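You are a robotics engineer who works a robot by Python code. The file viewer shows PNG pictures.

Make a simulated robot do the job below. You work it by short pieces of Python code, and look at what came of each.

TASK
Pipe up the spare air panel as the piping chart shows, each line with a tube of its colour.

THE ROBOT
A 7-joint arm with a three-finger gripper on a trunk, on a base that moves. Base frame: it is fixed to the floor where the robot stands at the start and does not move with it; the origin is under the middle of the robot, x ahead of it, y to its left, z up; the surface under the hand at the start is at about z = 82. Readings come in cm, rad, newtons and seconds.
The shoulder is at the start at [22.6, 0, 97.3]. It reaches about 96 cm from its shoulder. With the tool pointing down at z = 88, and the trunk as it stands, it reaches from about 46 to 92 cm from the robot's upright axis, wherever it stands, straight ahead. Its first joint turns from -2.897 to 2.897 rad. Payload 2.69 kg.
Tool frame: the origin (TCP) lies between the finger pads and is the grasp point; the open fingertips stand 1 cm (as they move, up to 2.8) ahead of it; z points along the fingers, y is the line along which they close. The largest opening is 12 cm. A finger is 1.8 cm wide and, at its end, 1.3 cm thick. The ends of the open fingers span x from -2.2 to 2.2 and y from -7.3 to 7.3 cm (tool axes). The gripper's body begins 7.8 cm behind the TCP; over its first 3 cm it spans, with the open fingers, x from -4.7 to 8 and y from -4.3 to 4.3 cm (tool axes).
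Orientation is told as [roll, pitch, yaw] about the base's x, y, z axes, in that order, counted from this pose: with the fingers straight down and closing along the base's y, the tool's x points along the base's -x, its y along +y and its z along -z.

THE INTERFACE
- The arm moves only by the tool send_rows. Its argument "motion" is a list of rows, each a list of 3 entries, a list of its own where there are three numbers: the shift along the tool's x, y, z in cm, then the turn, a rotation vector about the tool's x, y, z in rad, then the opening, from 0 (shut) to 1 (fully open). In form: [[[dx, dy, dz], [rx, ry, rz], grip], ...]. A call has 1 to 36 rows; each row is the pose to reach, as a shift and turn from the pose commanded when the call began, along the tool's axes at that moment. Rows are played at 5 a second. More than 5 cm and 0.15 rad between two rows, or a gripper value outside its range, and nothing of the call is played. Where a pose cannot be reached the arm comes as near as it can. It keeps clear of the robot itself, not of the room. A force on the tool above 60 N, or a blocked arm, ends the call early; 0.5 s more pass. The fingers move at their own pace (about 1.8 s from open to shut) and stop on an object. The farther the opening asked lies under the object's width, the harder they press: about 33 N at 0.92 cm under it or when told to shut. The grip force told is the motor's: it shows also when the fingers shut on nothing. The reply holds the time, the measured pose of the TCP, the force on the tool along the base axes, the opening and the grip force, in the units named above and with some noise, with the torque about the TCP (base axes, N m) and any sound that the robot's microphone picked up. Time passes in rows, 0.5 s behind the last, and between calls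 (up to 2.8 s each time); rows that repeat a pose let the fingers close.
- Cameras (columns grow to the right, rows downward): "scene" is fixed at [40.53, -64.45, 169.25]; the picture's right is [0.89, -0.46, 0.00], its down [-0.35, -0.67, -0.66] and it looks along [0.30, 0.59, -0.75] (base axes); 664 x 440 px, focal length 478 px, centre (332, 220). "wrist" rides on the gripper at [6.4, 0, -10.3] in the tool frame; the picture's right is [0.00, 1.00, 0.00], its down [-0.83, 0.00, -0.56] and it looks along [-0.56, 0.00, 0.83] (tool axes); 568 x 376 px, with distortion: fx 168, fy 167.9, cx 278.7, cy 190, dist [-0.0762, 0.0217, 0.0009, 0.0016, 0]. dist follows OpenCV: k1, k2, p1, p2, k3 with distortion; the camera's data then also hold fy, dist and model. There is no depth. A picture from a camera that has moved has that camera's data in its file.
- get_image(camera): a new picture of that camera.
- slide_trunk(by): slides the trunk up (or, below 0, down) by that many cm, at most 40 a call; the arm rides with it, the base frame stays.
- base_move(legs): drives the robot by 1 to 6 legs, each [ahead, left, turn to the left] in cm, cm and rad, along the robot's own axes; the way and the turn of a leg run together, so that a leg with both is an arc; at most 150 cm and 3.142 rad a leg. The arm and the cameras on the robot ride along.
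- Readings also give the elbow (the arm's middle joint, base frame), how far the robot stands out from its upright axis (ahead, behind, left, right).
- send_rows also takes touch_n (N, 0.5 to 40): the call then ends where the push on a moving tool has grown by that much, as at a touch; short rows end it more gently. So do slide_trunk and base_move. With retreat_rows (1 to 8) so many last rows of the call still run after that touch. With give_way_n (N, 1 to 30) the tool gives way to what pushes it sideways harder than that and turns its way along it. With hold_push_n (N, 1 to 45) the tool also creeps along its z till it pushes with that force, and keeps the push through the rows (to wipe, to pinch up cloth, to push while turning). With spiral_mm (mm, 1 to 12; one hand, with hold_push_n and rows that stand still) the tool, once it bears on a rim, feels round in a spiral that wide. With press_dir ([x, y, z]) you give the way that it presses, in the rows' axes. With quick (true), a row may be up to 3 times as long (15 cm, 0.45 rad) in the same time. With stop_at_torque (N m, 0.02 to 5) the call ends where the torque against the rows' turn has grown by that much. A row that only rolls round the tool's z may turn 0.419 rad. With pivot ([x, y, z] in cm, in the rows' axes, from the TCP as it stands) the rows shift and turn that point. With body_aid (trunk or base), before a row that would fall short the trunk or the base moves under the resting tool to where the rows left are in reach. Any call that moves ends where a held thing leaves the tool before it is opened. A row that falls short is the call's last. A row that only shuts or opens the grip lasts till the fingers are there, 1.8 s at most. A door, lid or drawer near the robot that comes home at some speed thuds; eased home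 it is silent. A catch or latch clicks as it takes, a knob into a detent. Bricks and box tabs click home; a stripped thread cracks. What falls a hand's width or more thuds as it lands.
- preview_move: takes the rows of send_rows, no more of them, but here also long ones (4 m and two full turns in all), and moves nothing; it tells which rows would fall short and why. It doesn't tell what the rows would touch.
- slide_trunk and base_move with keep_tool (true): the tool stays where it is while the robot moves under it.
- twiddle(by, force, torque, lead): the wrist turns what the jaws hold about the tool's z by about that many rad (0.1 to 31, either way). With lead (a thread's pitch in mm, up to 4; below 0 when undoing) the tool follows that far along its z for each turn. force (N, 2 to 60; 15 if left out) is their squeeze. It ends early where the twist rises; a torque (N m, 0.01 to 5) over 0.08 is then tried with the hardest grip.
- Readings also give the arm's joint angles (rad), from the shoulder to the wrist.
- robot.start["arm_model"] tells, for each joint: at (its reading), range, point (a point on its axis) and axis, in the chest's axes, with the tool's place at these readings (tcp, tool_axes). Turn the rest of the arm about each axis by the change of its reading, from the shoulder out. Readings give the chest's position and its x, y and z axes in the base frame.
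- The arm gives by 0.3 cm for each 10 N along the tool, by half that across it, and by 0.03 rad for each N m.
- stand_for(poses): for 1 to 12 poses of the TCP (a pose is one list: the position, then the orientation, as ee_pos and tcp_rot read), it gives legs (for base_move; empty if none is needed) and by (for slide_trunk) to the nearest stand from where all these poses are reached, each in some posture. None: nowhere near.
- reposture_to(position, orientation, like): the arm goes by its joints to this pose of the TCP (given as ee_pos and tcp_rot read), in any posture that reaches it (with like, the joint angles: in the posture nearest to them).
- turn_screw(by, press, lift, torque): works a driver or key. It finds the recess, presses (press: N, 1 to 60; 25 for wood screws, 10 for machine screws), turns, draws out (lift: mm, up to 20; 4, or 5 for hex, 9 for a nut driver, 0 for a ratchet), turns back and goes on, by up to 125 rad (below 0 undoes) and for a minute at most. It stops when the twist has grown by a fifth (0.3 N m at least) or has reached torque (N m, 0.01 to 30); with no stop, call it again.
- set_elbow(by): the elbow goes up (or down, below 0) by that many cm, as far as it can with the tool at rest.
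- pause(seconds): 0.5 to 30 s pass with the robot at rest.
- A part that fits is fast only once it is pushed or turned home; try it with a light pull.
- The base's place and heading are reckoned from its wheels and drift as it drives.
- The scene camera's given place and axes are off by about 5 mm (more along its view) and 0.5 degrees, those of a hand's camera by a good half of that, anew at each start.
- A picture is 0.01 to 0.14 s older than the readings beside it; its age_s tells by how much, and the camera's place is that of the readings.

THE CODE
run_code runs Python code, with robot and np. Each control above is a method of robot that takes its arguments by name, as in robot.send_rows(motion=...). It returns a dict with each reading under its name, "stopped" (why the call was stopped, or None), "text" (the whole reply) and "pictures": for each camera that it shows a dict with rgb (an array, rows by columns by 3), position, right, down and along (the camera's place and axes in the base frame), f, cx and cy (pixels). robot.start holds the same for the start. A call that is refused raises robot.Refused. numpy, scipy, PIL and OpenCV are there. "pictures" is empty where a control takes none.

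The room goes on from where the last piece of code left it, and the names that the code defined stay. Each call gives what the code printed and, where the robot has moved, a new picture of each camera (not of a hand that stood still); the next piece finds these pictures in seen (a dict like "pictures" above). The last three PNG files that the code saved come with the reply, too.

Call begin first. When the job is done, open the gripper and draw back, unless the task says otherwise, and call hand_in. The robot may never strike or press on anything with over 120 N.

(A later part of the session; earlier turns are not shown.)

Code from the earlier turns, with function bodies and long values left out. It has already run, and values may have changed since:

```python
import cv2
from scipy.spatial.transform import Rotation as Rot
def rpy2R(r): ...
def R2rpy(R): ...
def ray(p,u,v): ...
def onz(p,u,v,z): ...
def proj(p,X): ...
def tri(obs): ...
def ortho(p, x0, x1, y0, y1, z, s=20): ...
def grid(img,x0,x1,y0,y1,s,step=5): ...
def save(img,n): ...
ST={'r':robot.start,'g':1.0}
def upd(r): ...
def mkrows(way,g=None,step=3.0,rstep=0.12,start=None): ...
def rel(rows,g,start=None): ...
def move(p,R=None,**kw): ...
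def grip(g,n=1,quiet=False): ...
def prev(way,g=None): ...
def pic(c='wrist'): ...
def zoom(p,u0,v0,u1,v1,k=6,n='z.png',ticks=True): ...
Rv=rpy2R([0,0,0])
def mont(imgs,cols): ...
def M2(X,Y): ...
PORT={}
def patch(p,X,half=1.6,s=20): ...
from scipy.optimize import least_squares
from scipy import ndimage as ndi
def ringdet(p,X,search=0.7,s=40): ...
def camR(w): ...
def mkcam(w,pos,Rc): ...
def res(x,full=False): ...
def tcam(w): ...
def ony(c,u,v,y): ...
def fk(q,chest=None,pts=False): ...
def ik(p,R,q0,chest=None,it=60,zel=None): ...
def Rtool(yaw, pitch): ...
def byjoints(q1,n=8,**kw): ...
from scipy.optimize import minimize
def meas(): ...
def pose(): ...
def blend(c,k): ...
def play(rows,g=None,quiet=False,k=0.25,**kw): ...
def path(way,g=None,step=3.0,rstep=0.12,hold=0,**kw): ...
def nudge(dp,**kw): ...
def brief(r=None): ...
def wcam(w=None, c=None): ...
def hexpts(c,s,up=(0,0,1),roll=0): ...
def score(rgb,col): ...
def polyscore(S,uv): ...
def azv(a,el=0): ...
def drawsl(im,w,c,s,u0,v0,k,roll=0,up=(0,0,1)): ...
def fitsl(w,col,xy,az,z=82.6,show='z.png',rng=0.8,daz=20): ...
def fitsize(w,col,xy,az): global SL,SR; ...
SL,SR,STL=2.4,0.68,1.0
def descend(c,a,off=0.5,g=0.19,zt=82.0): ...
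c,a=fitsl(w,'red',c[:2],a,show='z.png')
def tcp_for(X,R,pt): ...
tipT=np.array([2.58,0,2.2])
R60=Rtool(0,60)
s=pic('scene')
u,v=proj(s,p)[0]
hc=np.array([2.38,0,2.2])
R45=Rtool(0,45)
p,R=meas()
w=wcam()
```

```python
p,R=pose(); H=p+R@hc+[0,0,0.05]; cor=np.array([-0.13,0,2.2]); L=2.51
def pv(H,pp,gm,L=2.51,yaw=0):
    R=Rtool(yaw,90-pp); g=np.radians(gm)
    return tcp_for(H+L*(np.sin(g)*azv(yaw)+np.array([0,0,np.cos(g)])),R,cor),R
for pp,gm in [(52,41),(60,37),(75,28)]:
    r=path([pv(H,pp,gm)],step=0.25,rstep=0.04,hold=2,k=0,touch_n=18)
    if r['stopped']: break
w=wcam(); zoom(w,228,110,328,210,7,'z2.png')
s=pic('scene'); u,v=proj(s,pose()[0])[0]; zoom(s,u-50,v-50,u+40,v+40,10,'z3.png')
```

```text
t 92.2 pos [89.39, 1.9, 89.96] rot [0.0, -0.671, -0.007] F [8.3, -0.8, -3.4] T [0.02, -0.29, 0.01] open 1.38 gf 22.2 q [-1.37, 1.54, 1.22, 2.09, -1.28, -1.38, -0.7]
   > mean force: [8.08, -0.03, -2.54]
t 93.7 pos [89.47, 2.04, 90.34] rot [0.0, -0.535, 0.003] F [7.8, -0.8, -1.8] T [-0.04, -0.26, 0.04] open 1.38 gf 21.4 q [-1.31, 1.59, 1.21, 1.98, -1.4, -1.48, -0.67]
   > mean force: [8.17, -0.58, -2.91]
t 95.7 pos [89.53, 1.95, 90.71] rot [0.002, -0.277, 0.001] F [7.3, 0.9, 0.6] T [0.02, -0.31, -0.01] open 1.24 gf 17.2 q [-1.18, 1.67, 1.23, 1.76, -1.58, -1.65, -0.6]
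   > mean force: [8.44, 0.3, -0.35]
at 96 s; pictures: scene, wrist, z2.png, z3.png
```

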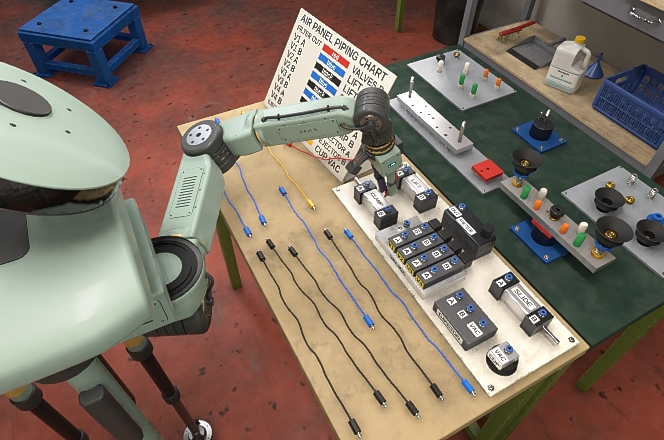

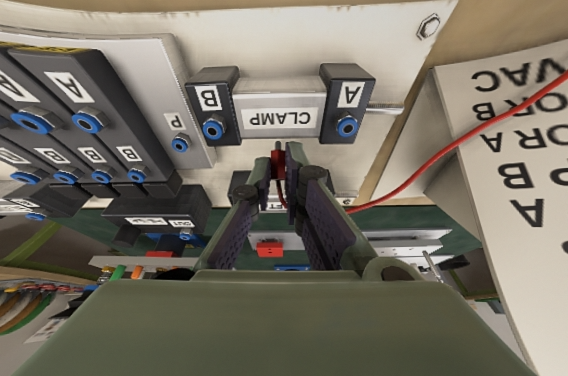

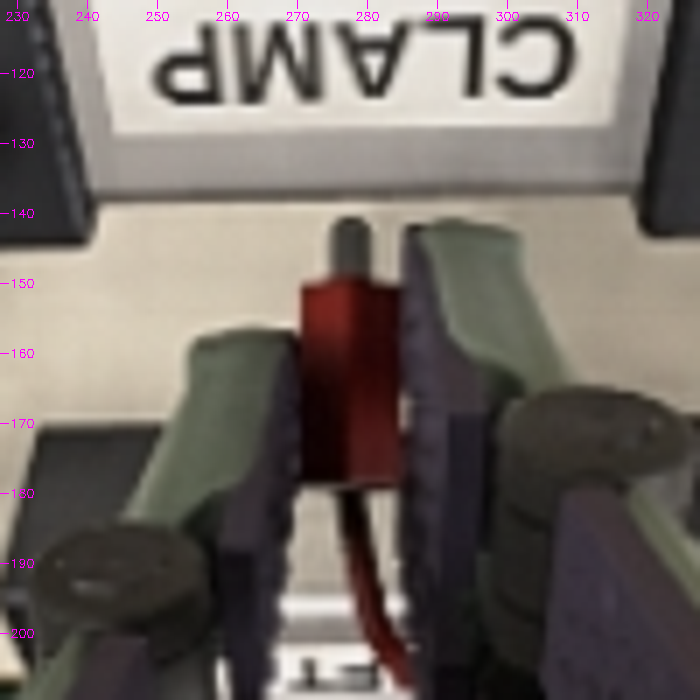

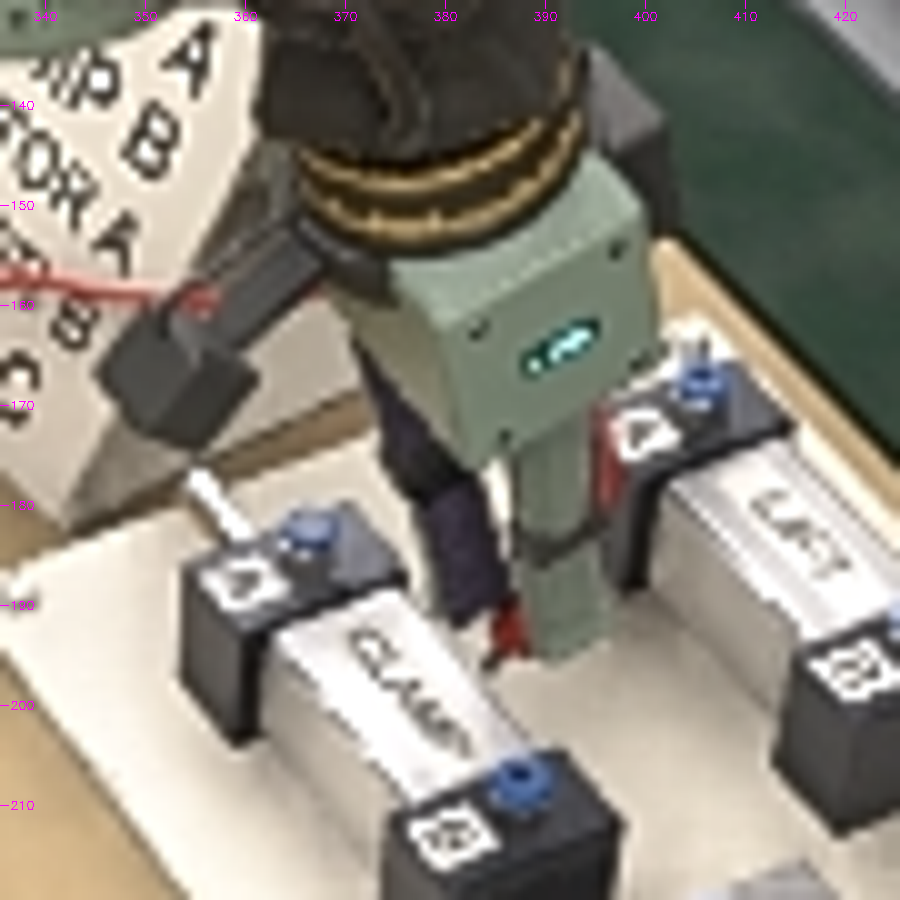

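```python
H2=H-[0,0,0.1]
ims=[]
for pp,gm in [(90,24),(90,14),(90,6),(90,0)]:
    r=path([pv(H2,pp,gm)],step=0.2,rstep=0.04,hold=2,k=0,touch_n=18)
    w=wcam(); ims.append(zoom(w,248,125,308,205,6,None))
    if r['stopped']: break
save(np.hstack(ims),'z2.png')
s=pic('scene'); u,v=proj(s,pose()[0])[0]; zoom(s,u-50,v-50,u+40,v+40,10,'z3.png')
```

```text
t 97.7 pos [89.82, 2.03, 91.04] rot [0.004, -0.002, -0.001] F [0.5, -0.3, 0.5] T [0.01, 0.0, 0.04] open 1.24 gf 17.0 q [-1.03, 1.79, 1.34, 1.49, -1.77, -1.81, -0.51]
   > mean force: [-0.02, 0.36, -0.28]
t 99.2 pos [89.32, 2.02, 91.08] rot [0.004, -0.002, -0.001] F [-0.9, -0.3, 0.0] T [-0.02, -0.01, 0.0] open 1.24 gf 17.1 q [-1.04, 1.78, 1.34, 1.5, -1.77, -1.81, -0.51]
   > mean force: [0.15, -0.16, -0.13]
t 100.2 pos [89.21, 1.99, 91.13] rot [0.004, -0.002, -0.001] F [0.4, -0.9, -0.6] T [-0.02, -0.03, -0.01] open 1.24 gf 16.7 q [-1.05, 1.78, 1.33, 1.52, -1.77, -1.81, -0.52]
   > mean force: [-0.12, -0.04, 0.24]
t 101.2 pos [88.85, 2.02, 91.15] rot [0.004, -0.002, -0.001] F [-0.2, 0.7, -0.5] T [0.03, 0.01, 0.01] open 1.24 gf 17.4 q [-1.06, 1.78, 1.33, 1.53, -1.78, -1.82, -0.52]
   > mean force: [0.31, 0.24, -0.09]
at 101 s; pictures: scene, wrist, z2.png, z3.png
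```

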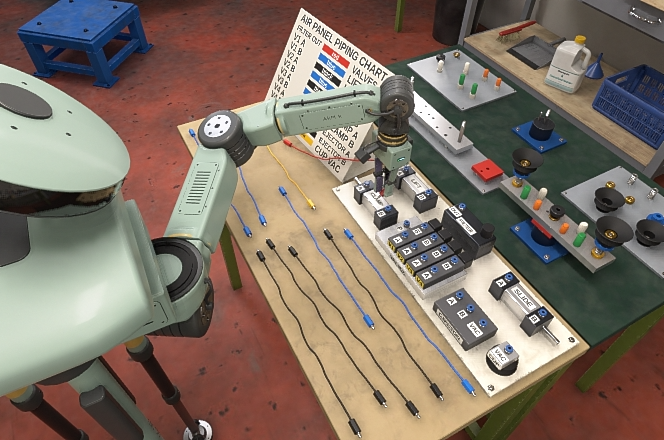

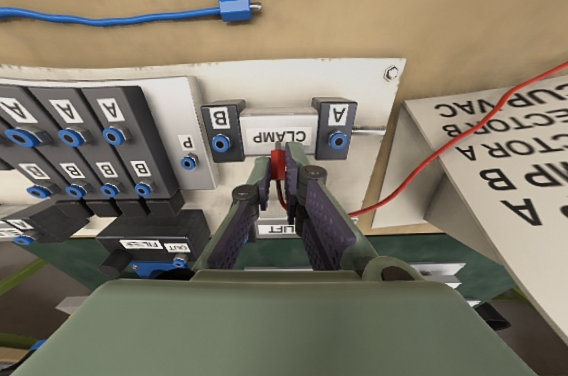

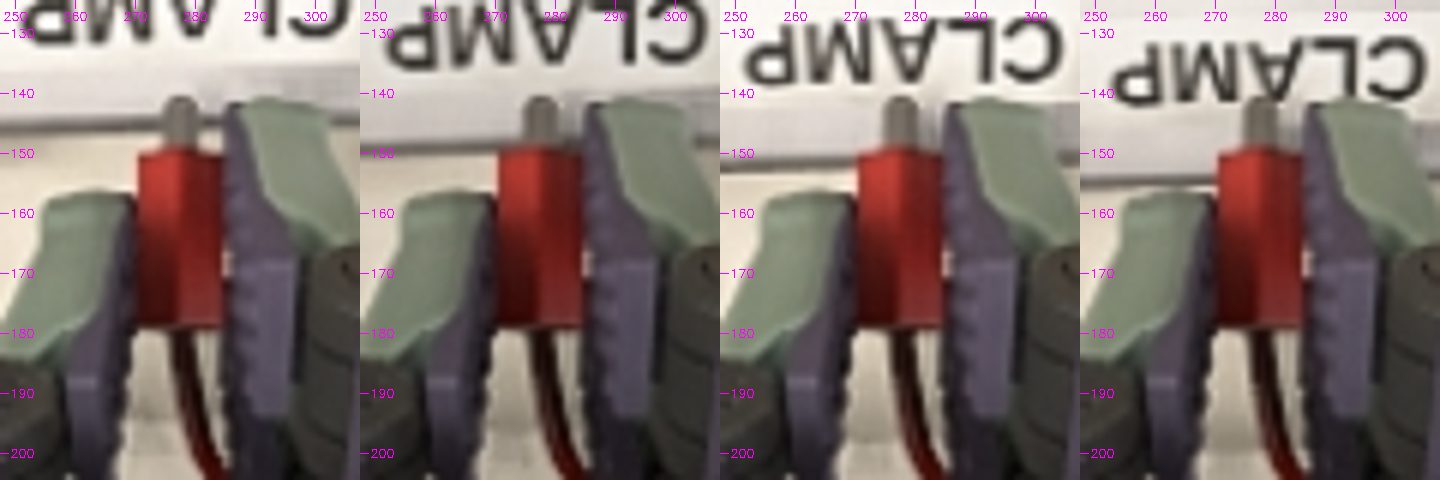

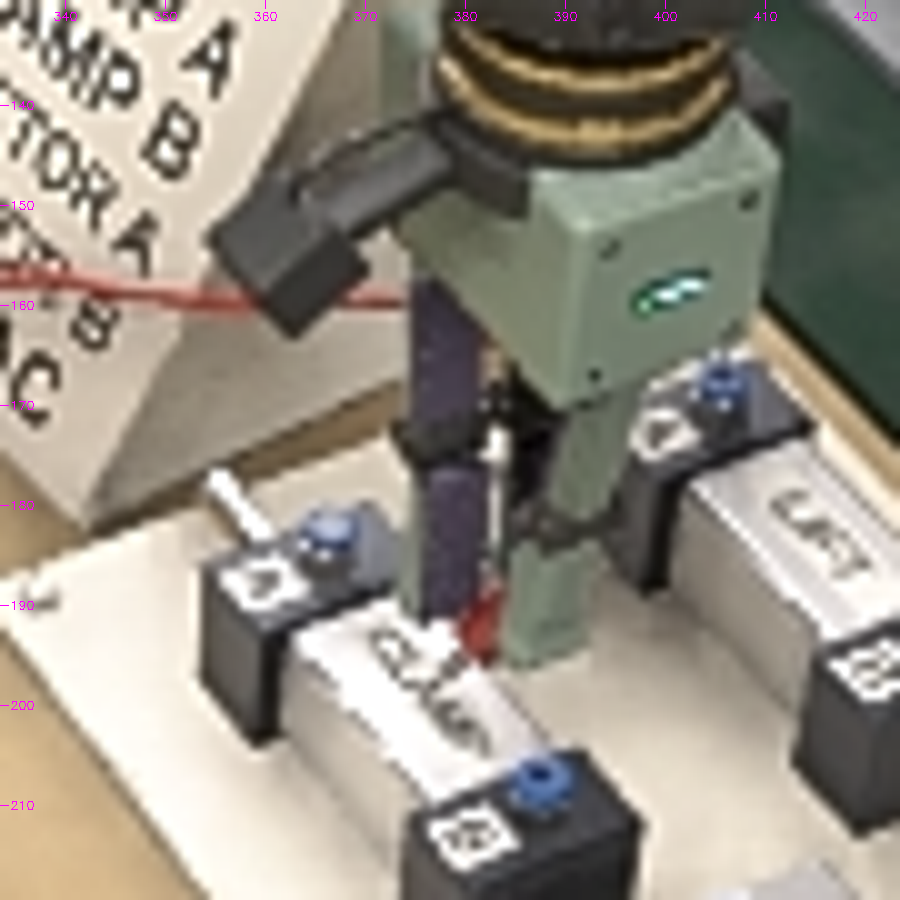

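```python
nudge((0,0,0.5),quiet=True)
H=np.array([88.9,2.05,86.25])
p,R=pv(H+[0.8,0,1.4],90,52,2.43); move(p,R,step=1,quiet=True)
p,R=pv(H+[0.8,0,0],90,52,2.43); move(p,R,step=0.2,touch_n=4)
ims=[]
for gm in [45,30,15,5,-3]:
    r=path([pv(H,90,gm,2.43)],step=0.15,rstep=0.04,hold=2,k=0,touch_n=18)
    w=wcam(); ims.append(zoom(w,252,130,304,205,6,None))
    if r['stopped']: break
save(np.hstack(ims),'z2.png')
s=pic('scene'); u,v=proj(s,pose()[0])[0]; zoom(s,u-50,v-50,u+40,v+40,10,'z3.png')
```

```text
t 104.9 pos [91.5, 2.1, 90.01] rot [0.004, -0.002, -0.001] F [1.1, -0.5, -0.3] T [-0.02, 0.0, -0.03] open 1.24 gf 16.9 q [-1.0, 1.8, 1.4, 1.43, -1.78, -1.77, -0.48]
t 106.9 pos [90.62, 2.05, 90.14] rot [-0.003, -0.007, -0.003] F [4.2, 1.4, -0.4] T [0.07, -0.15, 0.01] open 1.24 gf 17.1 q [-1.02, 1.8, 1.38, 1.46, -1.78, -1.77, -0.49]
   > mean force: [4.11, 0.68, 0.48]
t 108.5 pos [90.26, 2.12, 90.61] rot [-0.002, -0.011, -0.002] F [7.5, 1.7, -0.3] T [0.07, -0.32, -0.04] open 1.24 gf 17.0 q [-1.03, 1.8, 1.37, 1.48, -1.79, -1.77, -0.5]
   > mean force: [8.08, 1.29, -0.28]
t 110.1 pos [89.62, 1.97, 90.98] rot [-0.002, -0.011, -0.002] F [6.8, 0.3, 0.3] T [0.04, -0.32, -0.03] open 1.24 gf 17.0 q [-1.05, 1.81, 1.36, 1.5, -1.79, -1.78, -0.5]
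   > mean force: [7.35, 1.01, 0.68]
t 111.3 pos [89.29, 1.93, 91.01] rot [-0.004, -0.015, -0.001] F [8.0, 0.8, 1.7] T [0.03, -0.26, 0.0] open 1.24 gf 16.9 q [-1.06, 1.8, 1.36, 1.52, -1.8, -1.78, -0.51]
   > mean force: [7.95, 1.42, 2.82]
t 112.5 pos [88.89, 1.92, 91.1] rot [-0.006, -0.013, -0.002] F [6.4, -0.8, 1.6] T [-0.06, -0.27, -0.01] open 1.24 gf 16.8 q [-1.07, 1.8, 1.35, 1.53, -1.8, -1.78, -0.52]
   > mean force: [6.51, -0.06, 2.04]
at 113 s; pictures: scene, wrist, z2.png, z3.png
```

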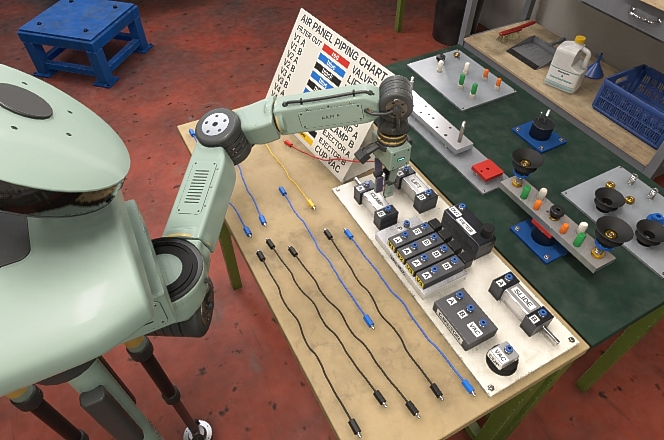

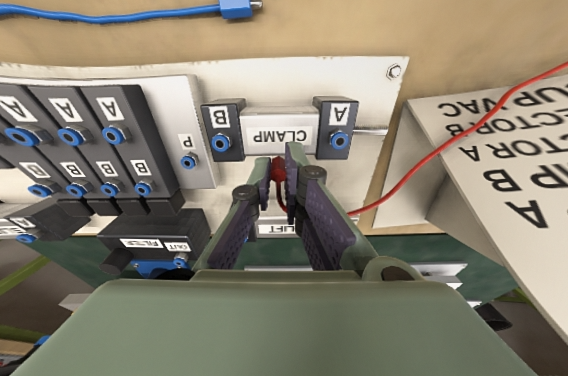

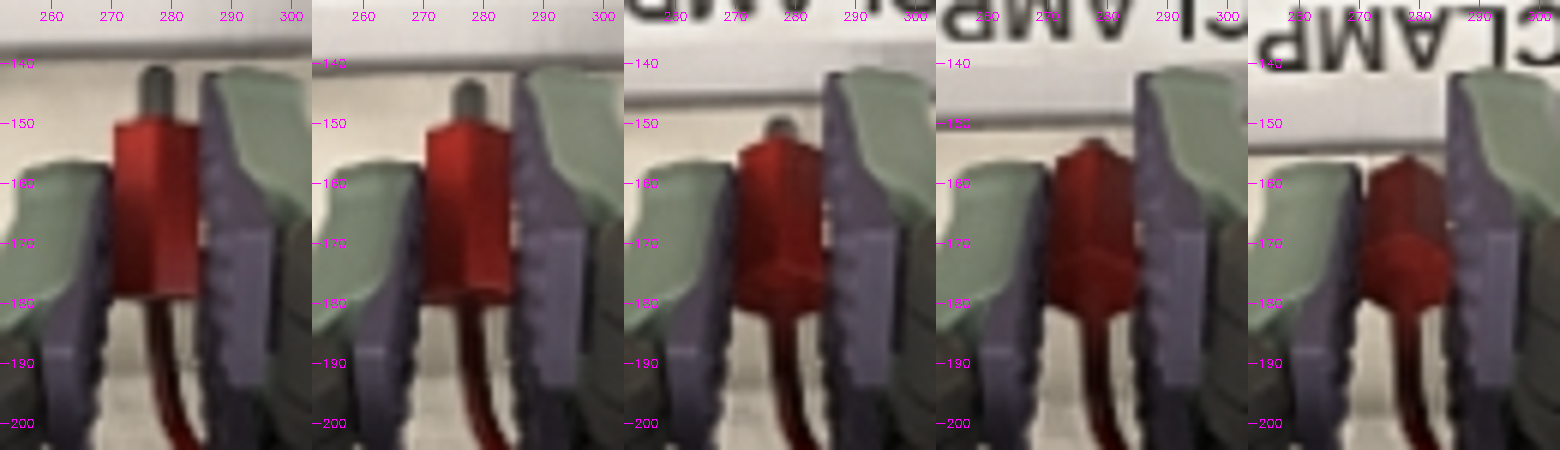

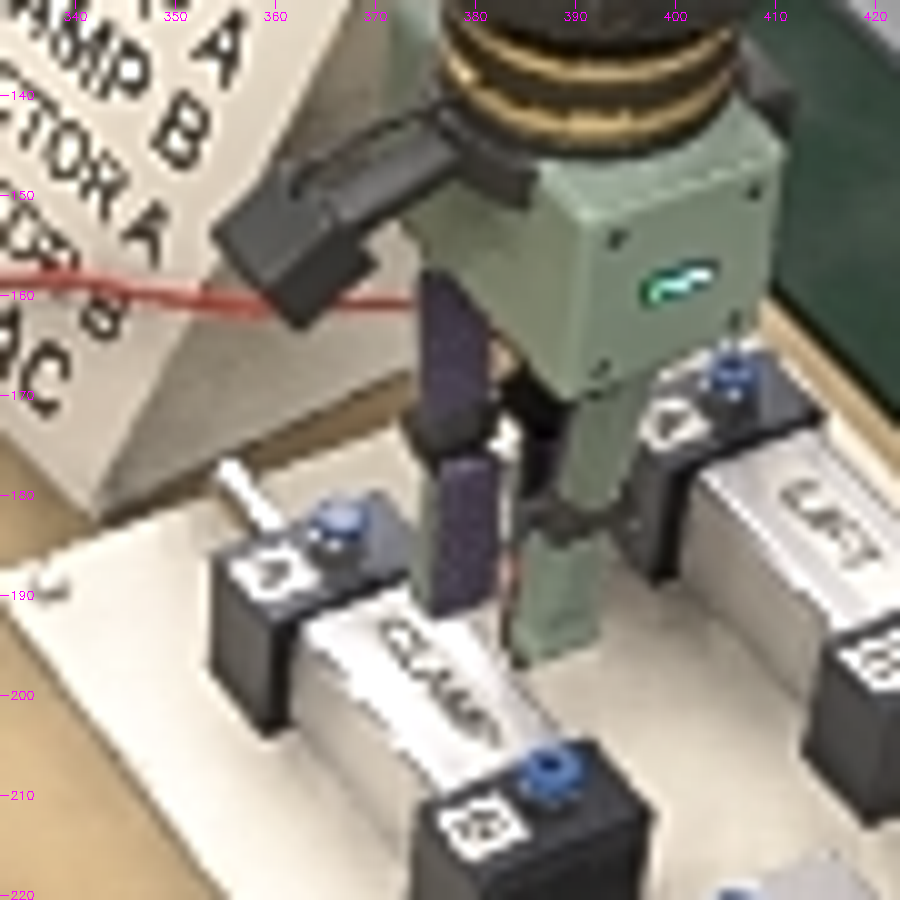

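```python
nudge((0.8,0,0),step=0.3,quiet=True)
nudge((0,0,1.5),step=1)
w=wcam()
def sdir(al,be=0):
    al,be=np.radians([al,be]); return np.array([np.sin(al)*np.cos(be),np.sin(be),np.cos(al)*np.cos(be)])
def drawfull(im,w,c,s,u0,v0,k,roll,up):
    f=lambda X:[tuple(np.round((a-[u0,v0]+.5)*k).astype(int).tolist()) for a in proj(w,X)]
    Hx=f(hexpts(c,s,up,roll))
    for i in range(6):
        cv2.line(im,Hx[i],Hx[(i+1)%6],(0,255,255),1); cv2.line(im,Hx[6+i],Hx[6+(i+1)%6],(0,255,0),1)
    a,b=f(np.array([c+s*SL/2,c+s*(SL/2+STL-0.2)])); cv2.line(im,a,b,(255,0,255),1)
    d=np.linalg.norm(c+s*2-w['position']); cv2.circle(im,b,int(0.2*168/d*k),(255,0,255),1)
def fithand(w,col,al0=5,c0=(0,0,2.7),show='z.png',fixz=None,fixal=None):
    tc=tcam(w); S=score(w['rgb'],col)
    up=np.array([0,1.,0])
    def un(x): return np.array([x[0],x[1],x[2] if fixz is None else fixz]),sdir(x[3]*20 if fixal is None else fixal)
    def f(x):
        c,s=un(x); return -polyscore(S,proj(tc,hexpts(c,s,up,0)))
    x0=np.array([*c0,al0/20])
    o=minimize(f,x0,method='Nelder-Mead',options=dict(xatol=1e-3,fatol=1e-3,initial_simplex=x0+np.vstack([np.zeros(4),0.2*np.eye(4)])))
    c,s=un(o.x); print('hand c',c.round(2),'al',round(np.degrees(np.arctan2(s[0],s[2])),1),'tip',(c+s*2.2).round(2),'score',round(-o.fun,1))
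    if show:
        a=zoom(w,256,135,300,195,12,None); b=a.copy(); drawfull(b,tc,c,s,256,135,12,0,up); save(np.hstack([a,b]),show)
    return c,s
for z in (2.3,2.55,2.8,3.05): fithand(w,'red',fixz=z,show=None)
c,s=fithand(w,'red')
```

```text
t 114.3 pos [89.4, 2.01, 92.32] rot [-0.004, 0.0, -0.002] F [0.3, -0.3, 0.0] T [0.01, 0.02, 0.03] open 1.24 gf 16.6 q [-1.04, 1.83, 1.35, 1.48, -1.82, -1.8, -0.5]
hand c [-0.07 -0.02  2.3 ] al -5.1 tip [-0.27 -0.02  4.49] score 197.1
hand c [-0.19 -0.03  2.55] al -2.9 tip [-0.3  -0.03  4.75] score 198.1
hand c [-0.32 -0.03  2.8 ] al -1.5 tip [-0.38 -0.03  5.  ] score 198.8
hand c [-0.44 -0.03  3.05] al 0.0 tip [-0.44 -0.03  5.25] score 198.8
hand c [-0.37 -0.03  2.92] al -0.7 tip [-0.4  -0.03  5.12] score 198.9
at 115 s; pictures: scene, wrist, z.png
```

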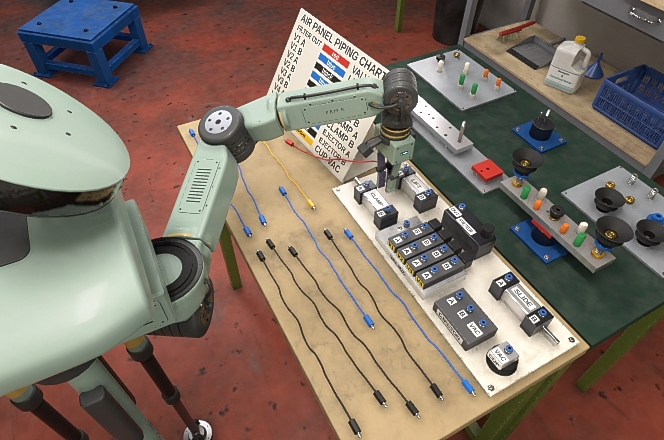

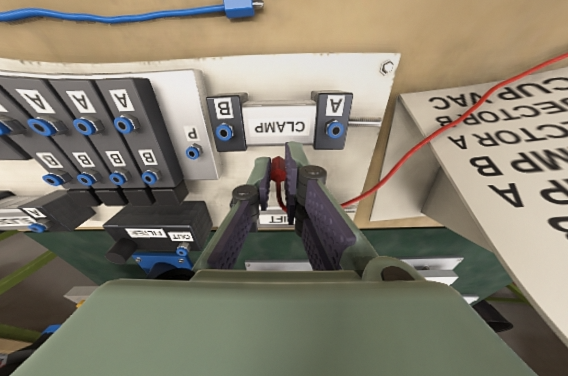

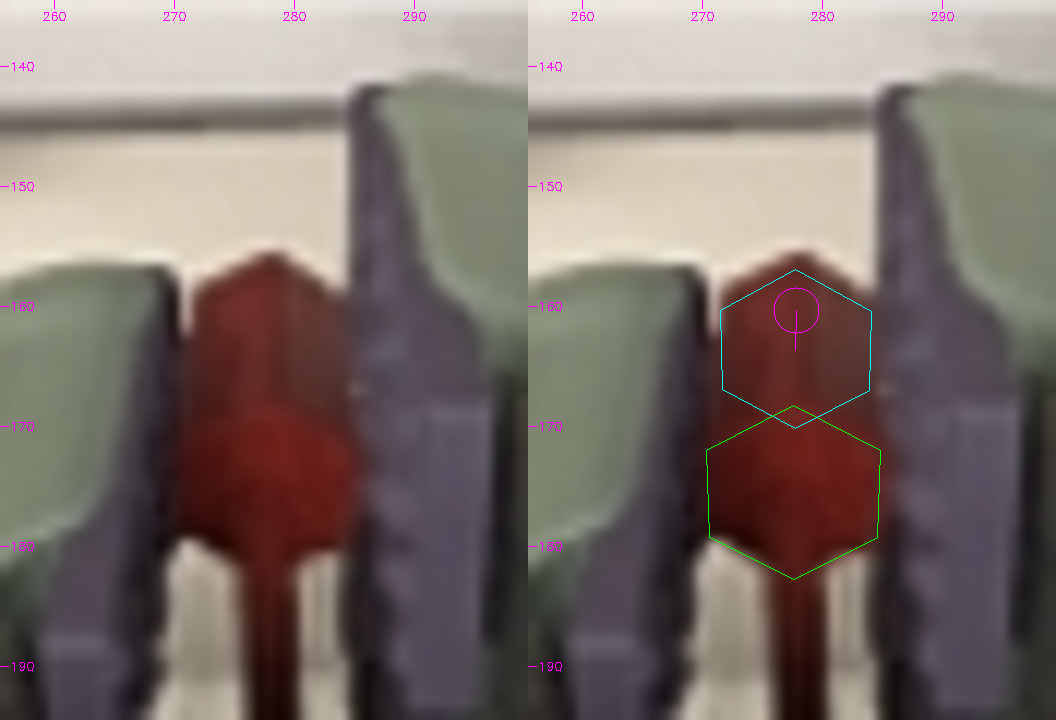

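```python
def edgescore(G,tc,c,s,up,roll,which):
    Hx=hexpts(c,s,up,roll); uv=proj(tc,Hx); tot=0
    for (off,sg,wt) in which:
        ring=uv[off:off+6]; i=np.argmin(sg*ring[:,1])
        for j in ((i+1)%6,(i-1)%6):
            a,b=ring[i],ring[j]; t=np.linspace(0.45 if (off==6 and sg<0) else 0.1,0.8,8)[:,None]; q=a+(b-a)*t
            n=np.array([b[1]-a[1],a[0]-b[0]]); n/=np.linalg.norm(n); n*=np.sign(n[1])*-sg
            A=ndi.map_coordinates(G,(q+0.7*n)[:,::-1].T,order=3,prefilter=False); B=ndi.map_coordinates(G,(q-0.7*n)[:,::-1].T,order=3,prefilter=False)
            tot+=wt*np.abs(A-B).mean()
    return tot
def fitedge(w,z=2.7,x0=-0.2,al0=3,show='z.png',ch=None):
    tc=tcam(w); I=w['rgb'].astype(float); G=ndi.spline_filter(I[...,1] if ch is None else I[...,ch]); up=np.array([0,1.,0])
    def f(x): return -edgescore(G,tc,np.array([x[0],x[1],z]),sdir(x[2]*20),up,0,[(0,1,1),(6,-1,1)])
    best=min(([x0+dx,-0.02,(al0+da)/20] for dx in np.arange(-0.4,0.41,0.08) for da in range(-15,16,3)),key=f)
    o=minimize(f,best,method='Nelder-Mead',options=dict(xatol=1e-3,fatol=1e-3,initial_simplex=np.array(best)+np.vstack([np.zeros(3),0.08*np.eye(3)])))
    c=np.array([o.x[0],o.x[1],z]); s=sdir(o.x[2]*20)
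    print('hand c',c.round(2),'al',round(o.x[2]*20,1),'tip',(c+s*2.2).round(2),'score',round(-o.fun,1))
    if show:
        a=zoom(w,256,135,300,195,12,None); b=a.copy(); drawfull(b,tc,c,s,256,135,12,0,up); save(np.hstack([a,b]),show)
    return c,s
wH=w
move((87,2.05,92.4),Rv,quiet=True)
r=nudge((0,0,-1.5),step=0.08,touch_n=3)
zt=meas()[0][2]-86.8; print('tip z',zt)
nudge((0,0,2),quiet=True)
c,s=fitedge(wH,z=zt-2.2)
```

```text
t 119.9 pos [87.08, 1.97, 91.55] rot [-0.004, 0.0, -0.002] F [-0.1, -0.2, 0.9] T [0.01, -0.03, 0.01] open 1.24 gf 16.2 q [-1.11, 1.82, 1.34, 1.59, -1.83, -1.79, -0.54]
   > stopped in row 15: the force on the tool changed by as much as was asked; the commanded pose now lies on the row's line, as far along as the tool got
tip z 4.75
hand c [-0.11 -0.03  2.55] al 2.5 tip [-0.02 -0.03  4.75] score 492.6
at 121 s; pictures: scene, wrist, z.png
```

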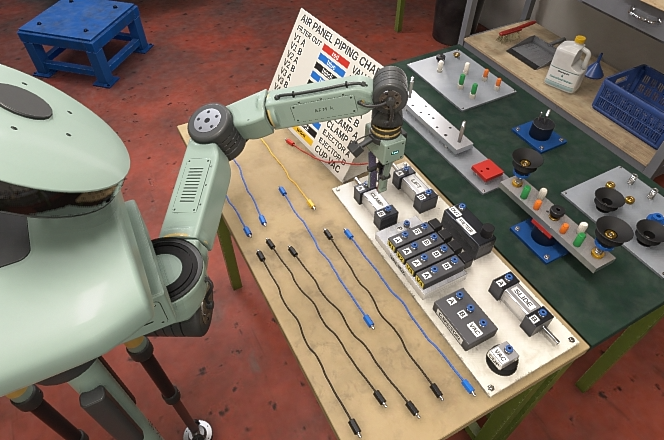

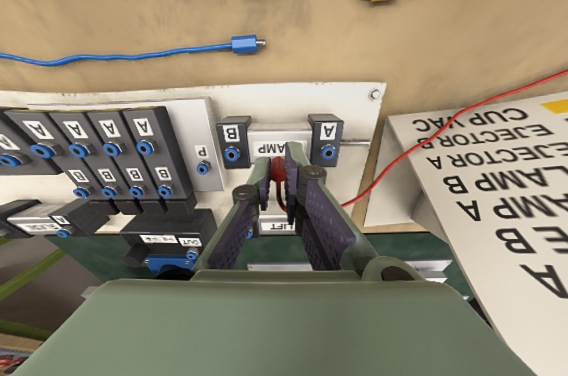

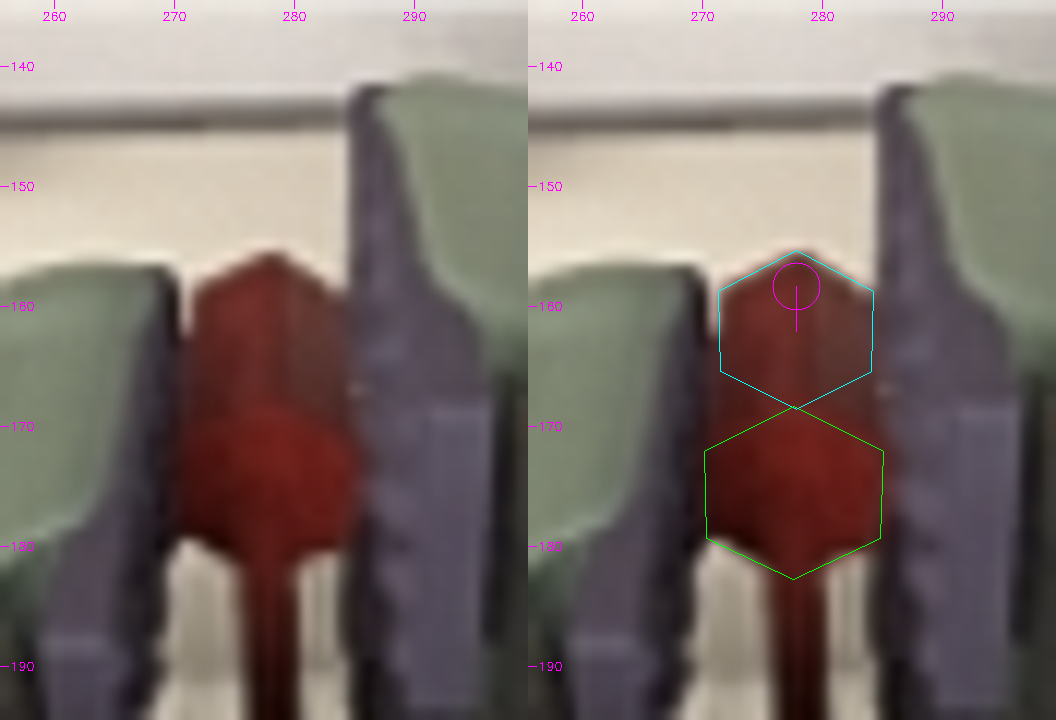

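```python
USED=set()
def pnp(w,verbose=True,search=0.6):
    c=blend(ST['c'],0.4); cam=wcam(w,c)
    for it in range(2):
        ob=[]
        for k,X in PORT.items():
            if k in USED: continue
            d=ringdet(cam,X,search if it==0 else 0.3)
            if d is not None and d[2]>0.55 and d[1]>33: ob.append((k,d[0]))
        if not ob: print('no ports seen'); return c
        def mk(x): return c[0]+x[:3],Rot.from_rotvec(x[3:]).as_matrix()@c[1]
        def rs(x):
            cm=wcam(w,mk(x)); return np.concatenate([(proj(cm,PORT[k])[0]-uv)/0.2 for k,uv in ob]+[x[:3]/0.25,x[3:]/0.005])
        o=least_squares(rs,np.zeros(6),loss='soft_l1'); cam=wcam(w,mk(o.x))
    if verbose: print('pnp n',len(ob),'dp',o.x[:3].round(2),'dr',o.x[3:].round(4),'res',(np.abs(o.fun[:-6])*0.2).max().round(2))
    return mk(o.x)
def Rins(s,yaw):
    return Rtool(yaw,np.degrees(np.arctan2(s[0],s[2])))
grip(0,2)
w=wcam(); c,s=fitedge(w,z=2.55); tipT=c+2.2*s
R=Rins(s,0); print(R@s)
path([(tcp_for((88,0,91),R,tipT),R),(tcp_for(PORT['P']+[0,0,4],R,tipT),R),(tcp_for(PORT['P']+[0,0,1],R,tipT),R)],step=1.5)
w=pic(); p,R1=pnp(w); print('tip-port',p+R1@tipT-PORT['P'])
zoom(w,228,110,328,210,7,'z2.png')
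```

```text
t 125.2 pos [86.92, 1.95, 93.46] rot [-0.004, 0.0, -0.002] F [0.5, -0.2, -0.2] T [0.0, -0.03, 0.0] open 1.24 gf 32.7 q [-1.1, 1.84, 1.31, 1.56, -1.85, -1.82, -0.53]
   > mean force: [-0.05, -0.03, -0.13]
hand c [-0.11 -0.03  2.55] al 3.2 tip [ 0.01 -0.03  4.75] score 397.0
[ 1.80873122e-18  0.00000000e+00 -1.00000000e+00]
t 128.9 pos [88.75, -7.14, 92.14] rot [-0.002, -0.054, 0.0] F [0.3, 0.3, 0.2] T [-0.02, 0.03, 0.01] open 1.24 gf 33.0 q [-0.96, 1.85, 1.34, 1.63, -1.83, -1.74, -0.73]
pnp n 12 dp [-0.09  0.03  0.03] dr [-0.0015  0.0016  0.0006] res 0.59
tip-port [-0.29624497  0.01531668  0.99526768]
at 130 s; pictures: scene, wrist, z.png, z2.png
```

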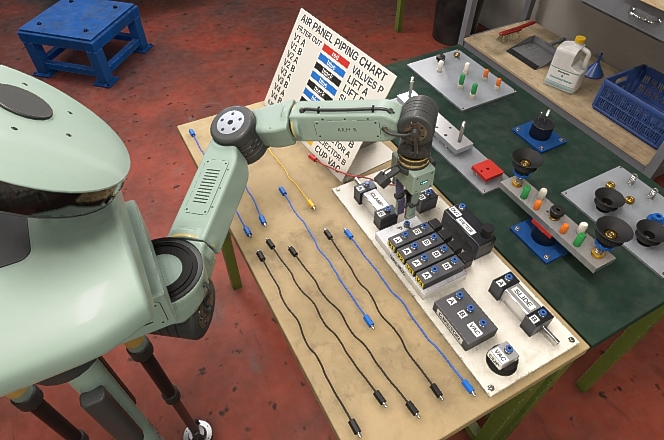

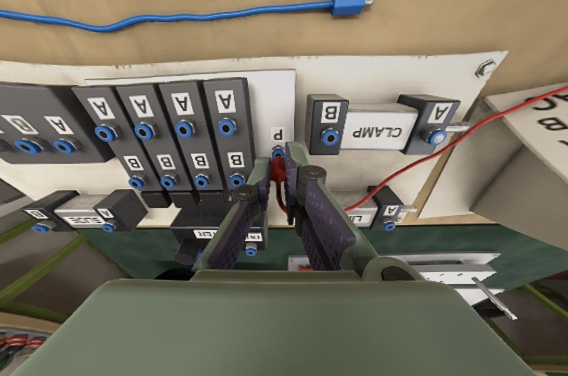

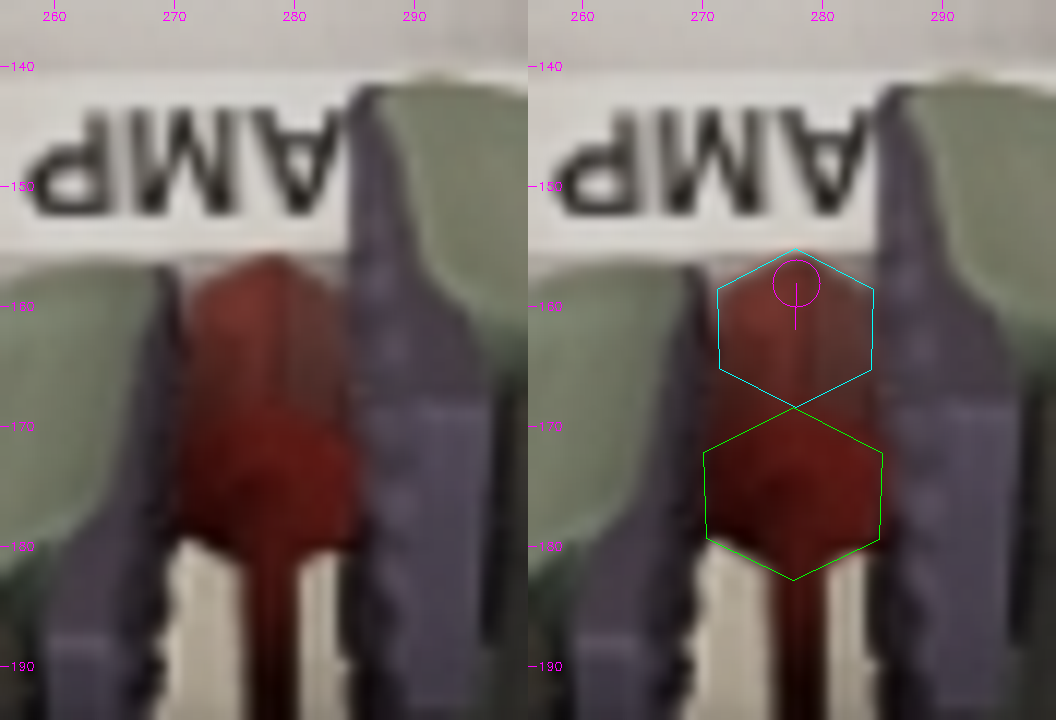

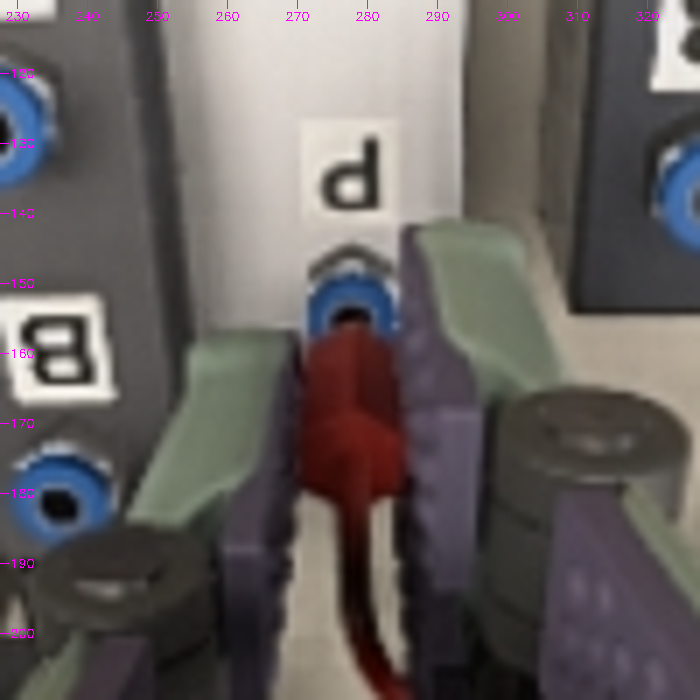

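```python
def centre(port,tipT,h=0.4,n=4,tol=0.05):
    for i in range(n):
        w=pic(); p,R1=pnp(w); e=p+R1@tipT-PORT[port]; print('  tip-port',e.round(2))
        if np.hypot(*e[:2])<tol and abs(e[2]-h)<0.2: break
        if i<n-1: nudge(np.array([0,0,h])-e,quiet=True,step=0.5)
    return e
e=centre('P',tipT)
z0=meas()[0][2]
r=nudge((0,0,-1.6),step=0.1,touch_n=6)
w=pic(); p,R1=pnp(w); print('tip-port',(p+R1@tipT-PORT['P']).round(2))
zoom(w,228,110,328,210,7,'z2.png')
```

```text
pnp n 12 dp [-0.09  0.03  0.04] dr [-0.0014  0.0016  0.0005] res 0.61
  tip-port [-0.29  0.02  1.01]
pnp n 10 dp [-0.01  0.01 -0.04] dr [-0.0008  0.0005 -0.    ] res 0.16
  tip-port [0.17 0.03 0.26]
pnp n 11 dp [-0.05  0.01 -0.05] dr [-0.0013  0.0015  0.0001] res 0.57
  tip-port [-0.04  0.    0.42]
t 141.6 pos [89.12, -7.12, 90.74] rot [-0.004, -0.054, 0.0] F [0.4, -0.4, 0.8] T [0.0, -0.03, 0.05] open 1.24 gf 33.0 q [-0.96, 1.83, 1.36, 1.64, -1.81, -1.71, -0.73]
   > stopped in row 13: the force on the tool changed by as much as was asked; the commanded pose now lies on the row's line, as far along as the tool got
pnp n 10 dp [ 0.   -0.01 -0.09] dr [ 0.001  -0.0001  0.0006] res 0.61
tip-port [ 0.01 -0.01 -0.56]
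at 142 s; pictures: scene, wrist, z2.png
```

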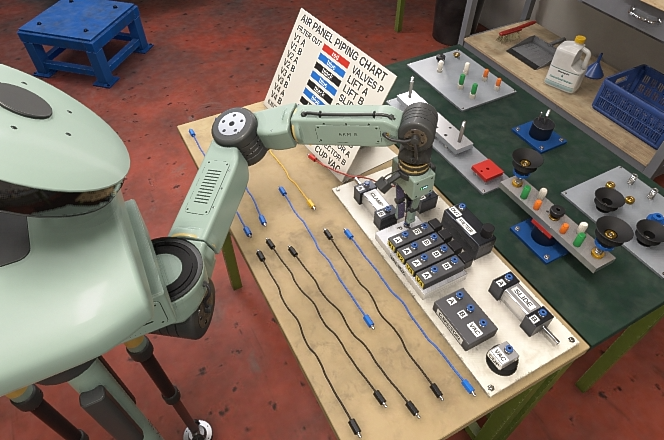

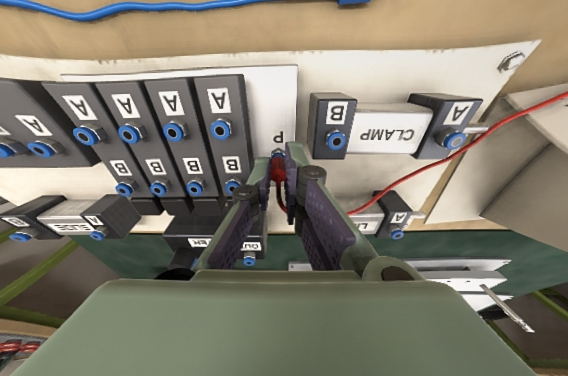

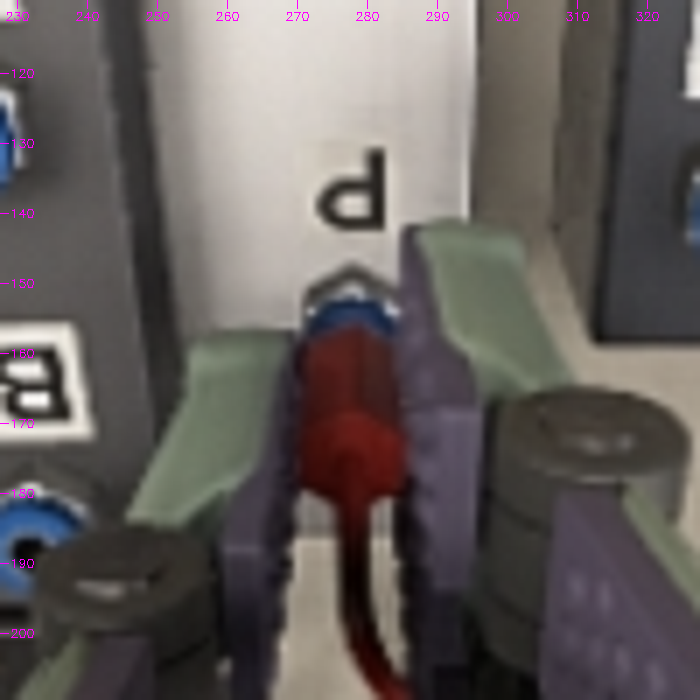

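```python
for i in range(6):
    r=nudge((0,0,-0.2),step=0.1,hold=2)
    w=pic(); p,R1=pnp(w,False); print('   tip-port',(p+R1@tipT-PORT['P']).round(2))
    if r['ft_force'][2]>24: break
zoom(w,228,110,328,210,7,'z2.png')
```

```text
t 142.6 pos [89.12, -7.12, 90.74] rot [-0.004, -0.054, 0.0] F [0.5, 0.0, 2.3] T [-0.02, 0.0, -0.02] open 1.24 gf 32.9 q [-0.96, 1.82, 1.35, 1.64, -1.81, -1.72, -0.73]
   > mean force: [-0.21, 0.02, 2.31]
   tip-port [ 0.01 -0.01 -0.56]
t 143.7 pos [89.11, -7.12, 90.73] rot [-0.003, -0.058, 0.0] F [0.4, -0.2, 5.3] T [-0.02, -0.03, 0.01] open 1.24 gf 33.0 q [-0.96, 1.82, 1.35, 1.64, -1.81, -1.72, -0.73]
   > mean force: [0.38, 0.29, 6.77]
   tip-port [ 0.01 -0.01 -0.56]
t 144.8 pos [89.17, -7.06, 90.57] rot [-0.003, -0.059, 0.0] F [1.1, 0.5, 9.8] T [0.03, -0.04, 0.02] open 1.24 gf 32.6 q [-0.96, 1.82, 1.35, 1.64, -1.8, -1.72, -0.73]
   > mean force: [0.82, 0.93, 9.76]
   tip-port [ 0.01 -0.01 -0.62]
t 145.9 pos [89.13, -7.23, 90.62] rot [-0.006, -0.056, -0.001] F [0.2, -1.4, 12.6] T [-0.03, 0.02, -0.01] open 1.24 gf 32.9 q [-0.96, 1.82, 1.35, 1.64, -1.8, -1.72, -0.73]
   > mean force: [-0.28, -1.01, 11.32]
   tip-port [ 0.02 -0.01 -0.68]
t 147.0 pos [89.18, -7.09, 90.18] rot [-0.006, -0.055, -0.001] F [-1.0, -1.4, 9.0] T [-0.06, -0.02, -0.01] open 1.24 gf 33.1 q [-0.96, 1.82, 1.36, 1.64, -1.8, -1.71, -0.73]
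   > mean force: [-0.44, -1.22, 8.73]
   > heard: snap
   tip-port [ 0.03 -0.01 -1.04]
t 148.1 pos [89.18, -7.09, 90.13] rot [-0.006, -0.056, -0.001] F [0.5, 0.1, 12.1] T [-0.03, 0.0, -0.02] open 1.24 gf 32.9 q [-0.96, 1.81, 1.36, 1.64, -1.8, -1.71, -0.73]
   > mean force: [-0.21, -0.38, 12.3]
   tip-port [ 0.03 -0.01 -1.09]
at 148 s; pictures: scene, wrist, z2.png
```

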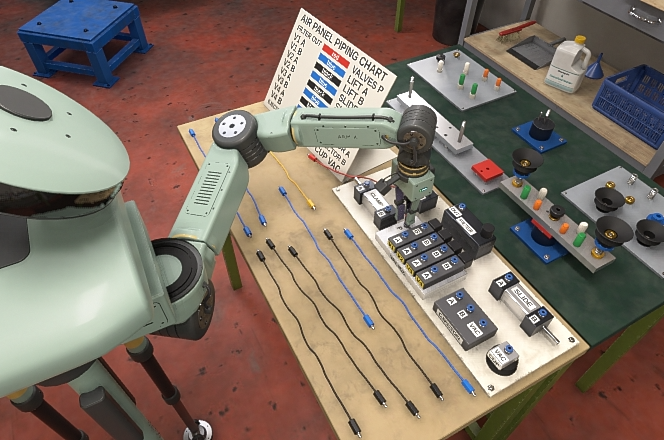

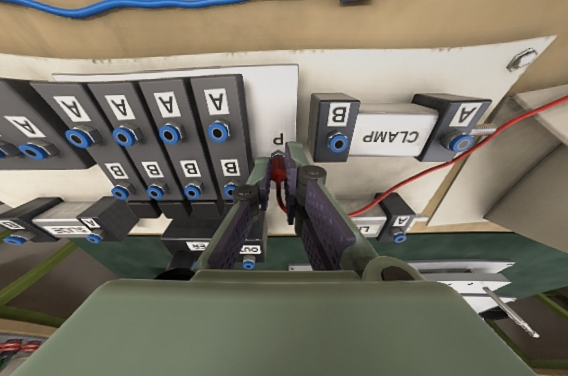

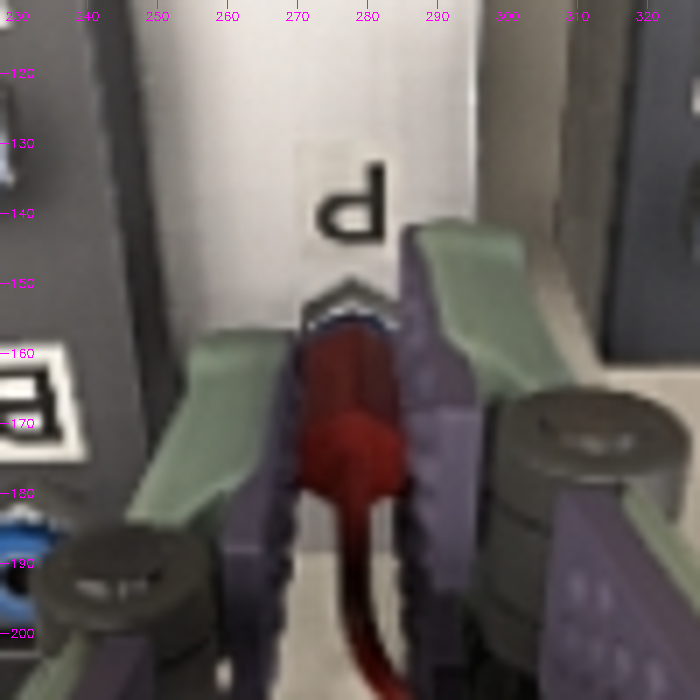

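```python
r=nudge((0,0,-0.2),step=0.1,hold=2)
w=pic(); p,R1=pnp(w,False); print('   tip-port',(p+R1@tipT-PORT['P']).round(2))
r=nudge((0,0,0.75),step=0.15,hold=2)
w=pic(); p,R1=pnp(w,False); print('   tip-port',(p+R1@tipT-PORT['P']).round(2))
```

```text
t 149.2 pos [89.17, -7.1, 90.13] rot [-0.001, -0.061, 0.0] F [1.3, 0.9, 15.6] T [0.04, -0.03, -0.01] open 1.24 gf 33.0 q [-0.96, 1.81, 1.36, 1.65, -1.79, -1.71, -0.73]
   > mean force: [1.44, 1.41, 17.12]
   tip-port [ 0.04 -0.01 -1.1 ]
t 150.7 pos [89.2, -7.1, 90.13] rot [-0.004, -0.055, 0.0] F [0.6, 0.5, -0.4] T [0.0, -0.02, 0.02] open 1.24 gf 32.8 q [-0.96, 1.81, 1.36, 1.64, -1.8, -1.72, -0.73]
   > mean force: [0.75, -0.05, 0.25]
   tip-port [ 0.04 -0.01 -1.1 ]
at 151 s; pictures: scene, wrist
```

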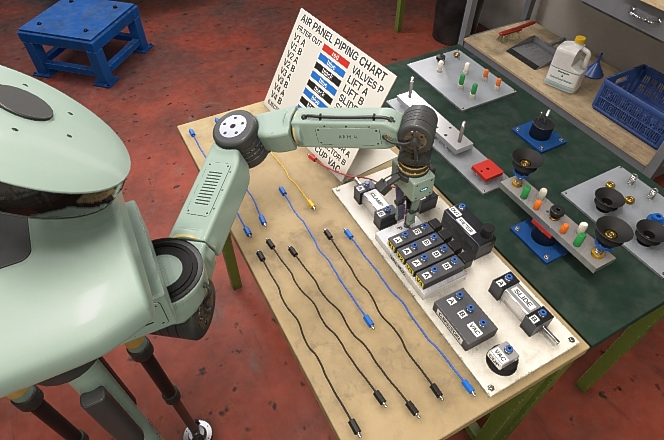

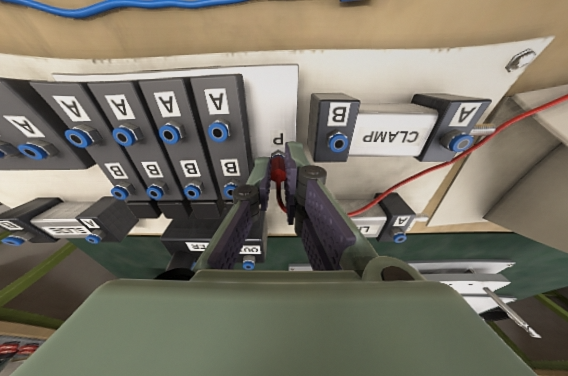

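```python
r=nudge((0,0,0.3),step=0.1,hold=2)
w=pic(); p,R1=pnp(w,False); print('   tip-port',(p+R1@tipT-PORT['P']).round(2))
nudge((0,0,-0.3),step=0.15,quiet=True)
USED.add('P')
grip(1.9/12,2)
nudge((0,0,2.5),step=0.8,touch_n=6)
nudge((-4,0,7),step=1.5,touch_n=6)
move((76,2,104),Rv,g=0.5)
s=pic('scene'); zoom(s,280,110,460,270,6,'z.png')
```

```text
t 151.8 pos [89.22, -7.1, 90.13] rot [-0.003, -0.049, 0.001] F [-1.8, -1.2, -8.1] T [-0.01, 0.12, 0.0] open 1.24 gf 33.1 q [-0.96, 1.81, 1.35, 1.64, -1.8, -1.72, -0.73]
   > mean force: [-1.13, -0.23, -8.26]
   tip-port [ 0.04 -0.01 -1.09]
t 153.2 pos [89.21, -7.11, 90.16] rot [0.006, -0.057, -0.001] F [0.0, 0.4, 0.3] T [-0.03, -0.01, -0.02] open 1.88 gf 0.1 q [-0.96, 1.82, 1.36, 1.64, -1.79, -1.72, -0.74]
   > mean force: [-0.61, -0.06, -0.3]
t 154.7 pos [89.08, -7.07, 92.58] rot [0.006, -0.055, -0.001] F [-0.1, -0.5, -0.8] T [-0.02, 0.01, 0.03] open 1.88 gf 0.2 q [-0.95, 1.84, 1.32, 1.61, -1.82, -1.76, -0.72]
t 158.3 pos [85.12, -7.26, 99.6] rot [0.006, -0.057, -0.001] F [0.0, -0.5, 0.7] T [0.05, 0.02, 0.0] open 1.88 gf 0.1 q [-1.01, 1.93, 1.2, 1.64, -1.93, -1.85, -0.76]
t 159.8 pos [75.87, 2.07, 103.9] rot [0.007, -0.01, 0.0] F [0.1, -0.6, 0.0] T [-0.02, 0.06, 0.0] open 5.92 gf 0.1 q [-1.34, 1.98, 1.06, 1.74, -2.09, -1.95, -0.61]
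at 160 s; pictures: scene, wrist, z.png
```

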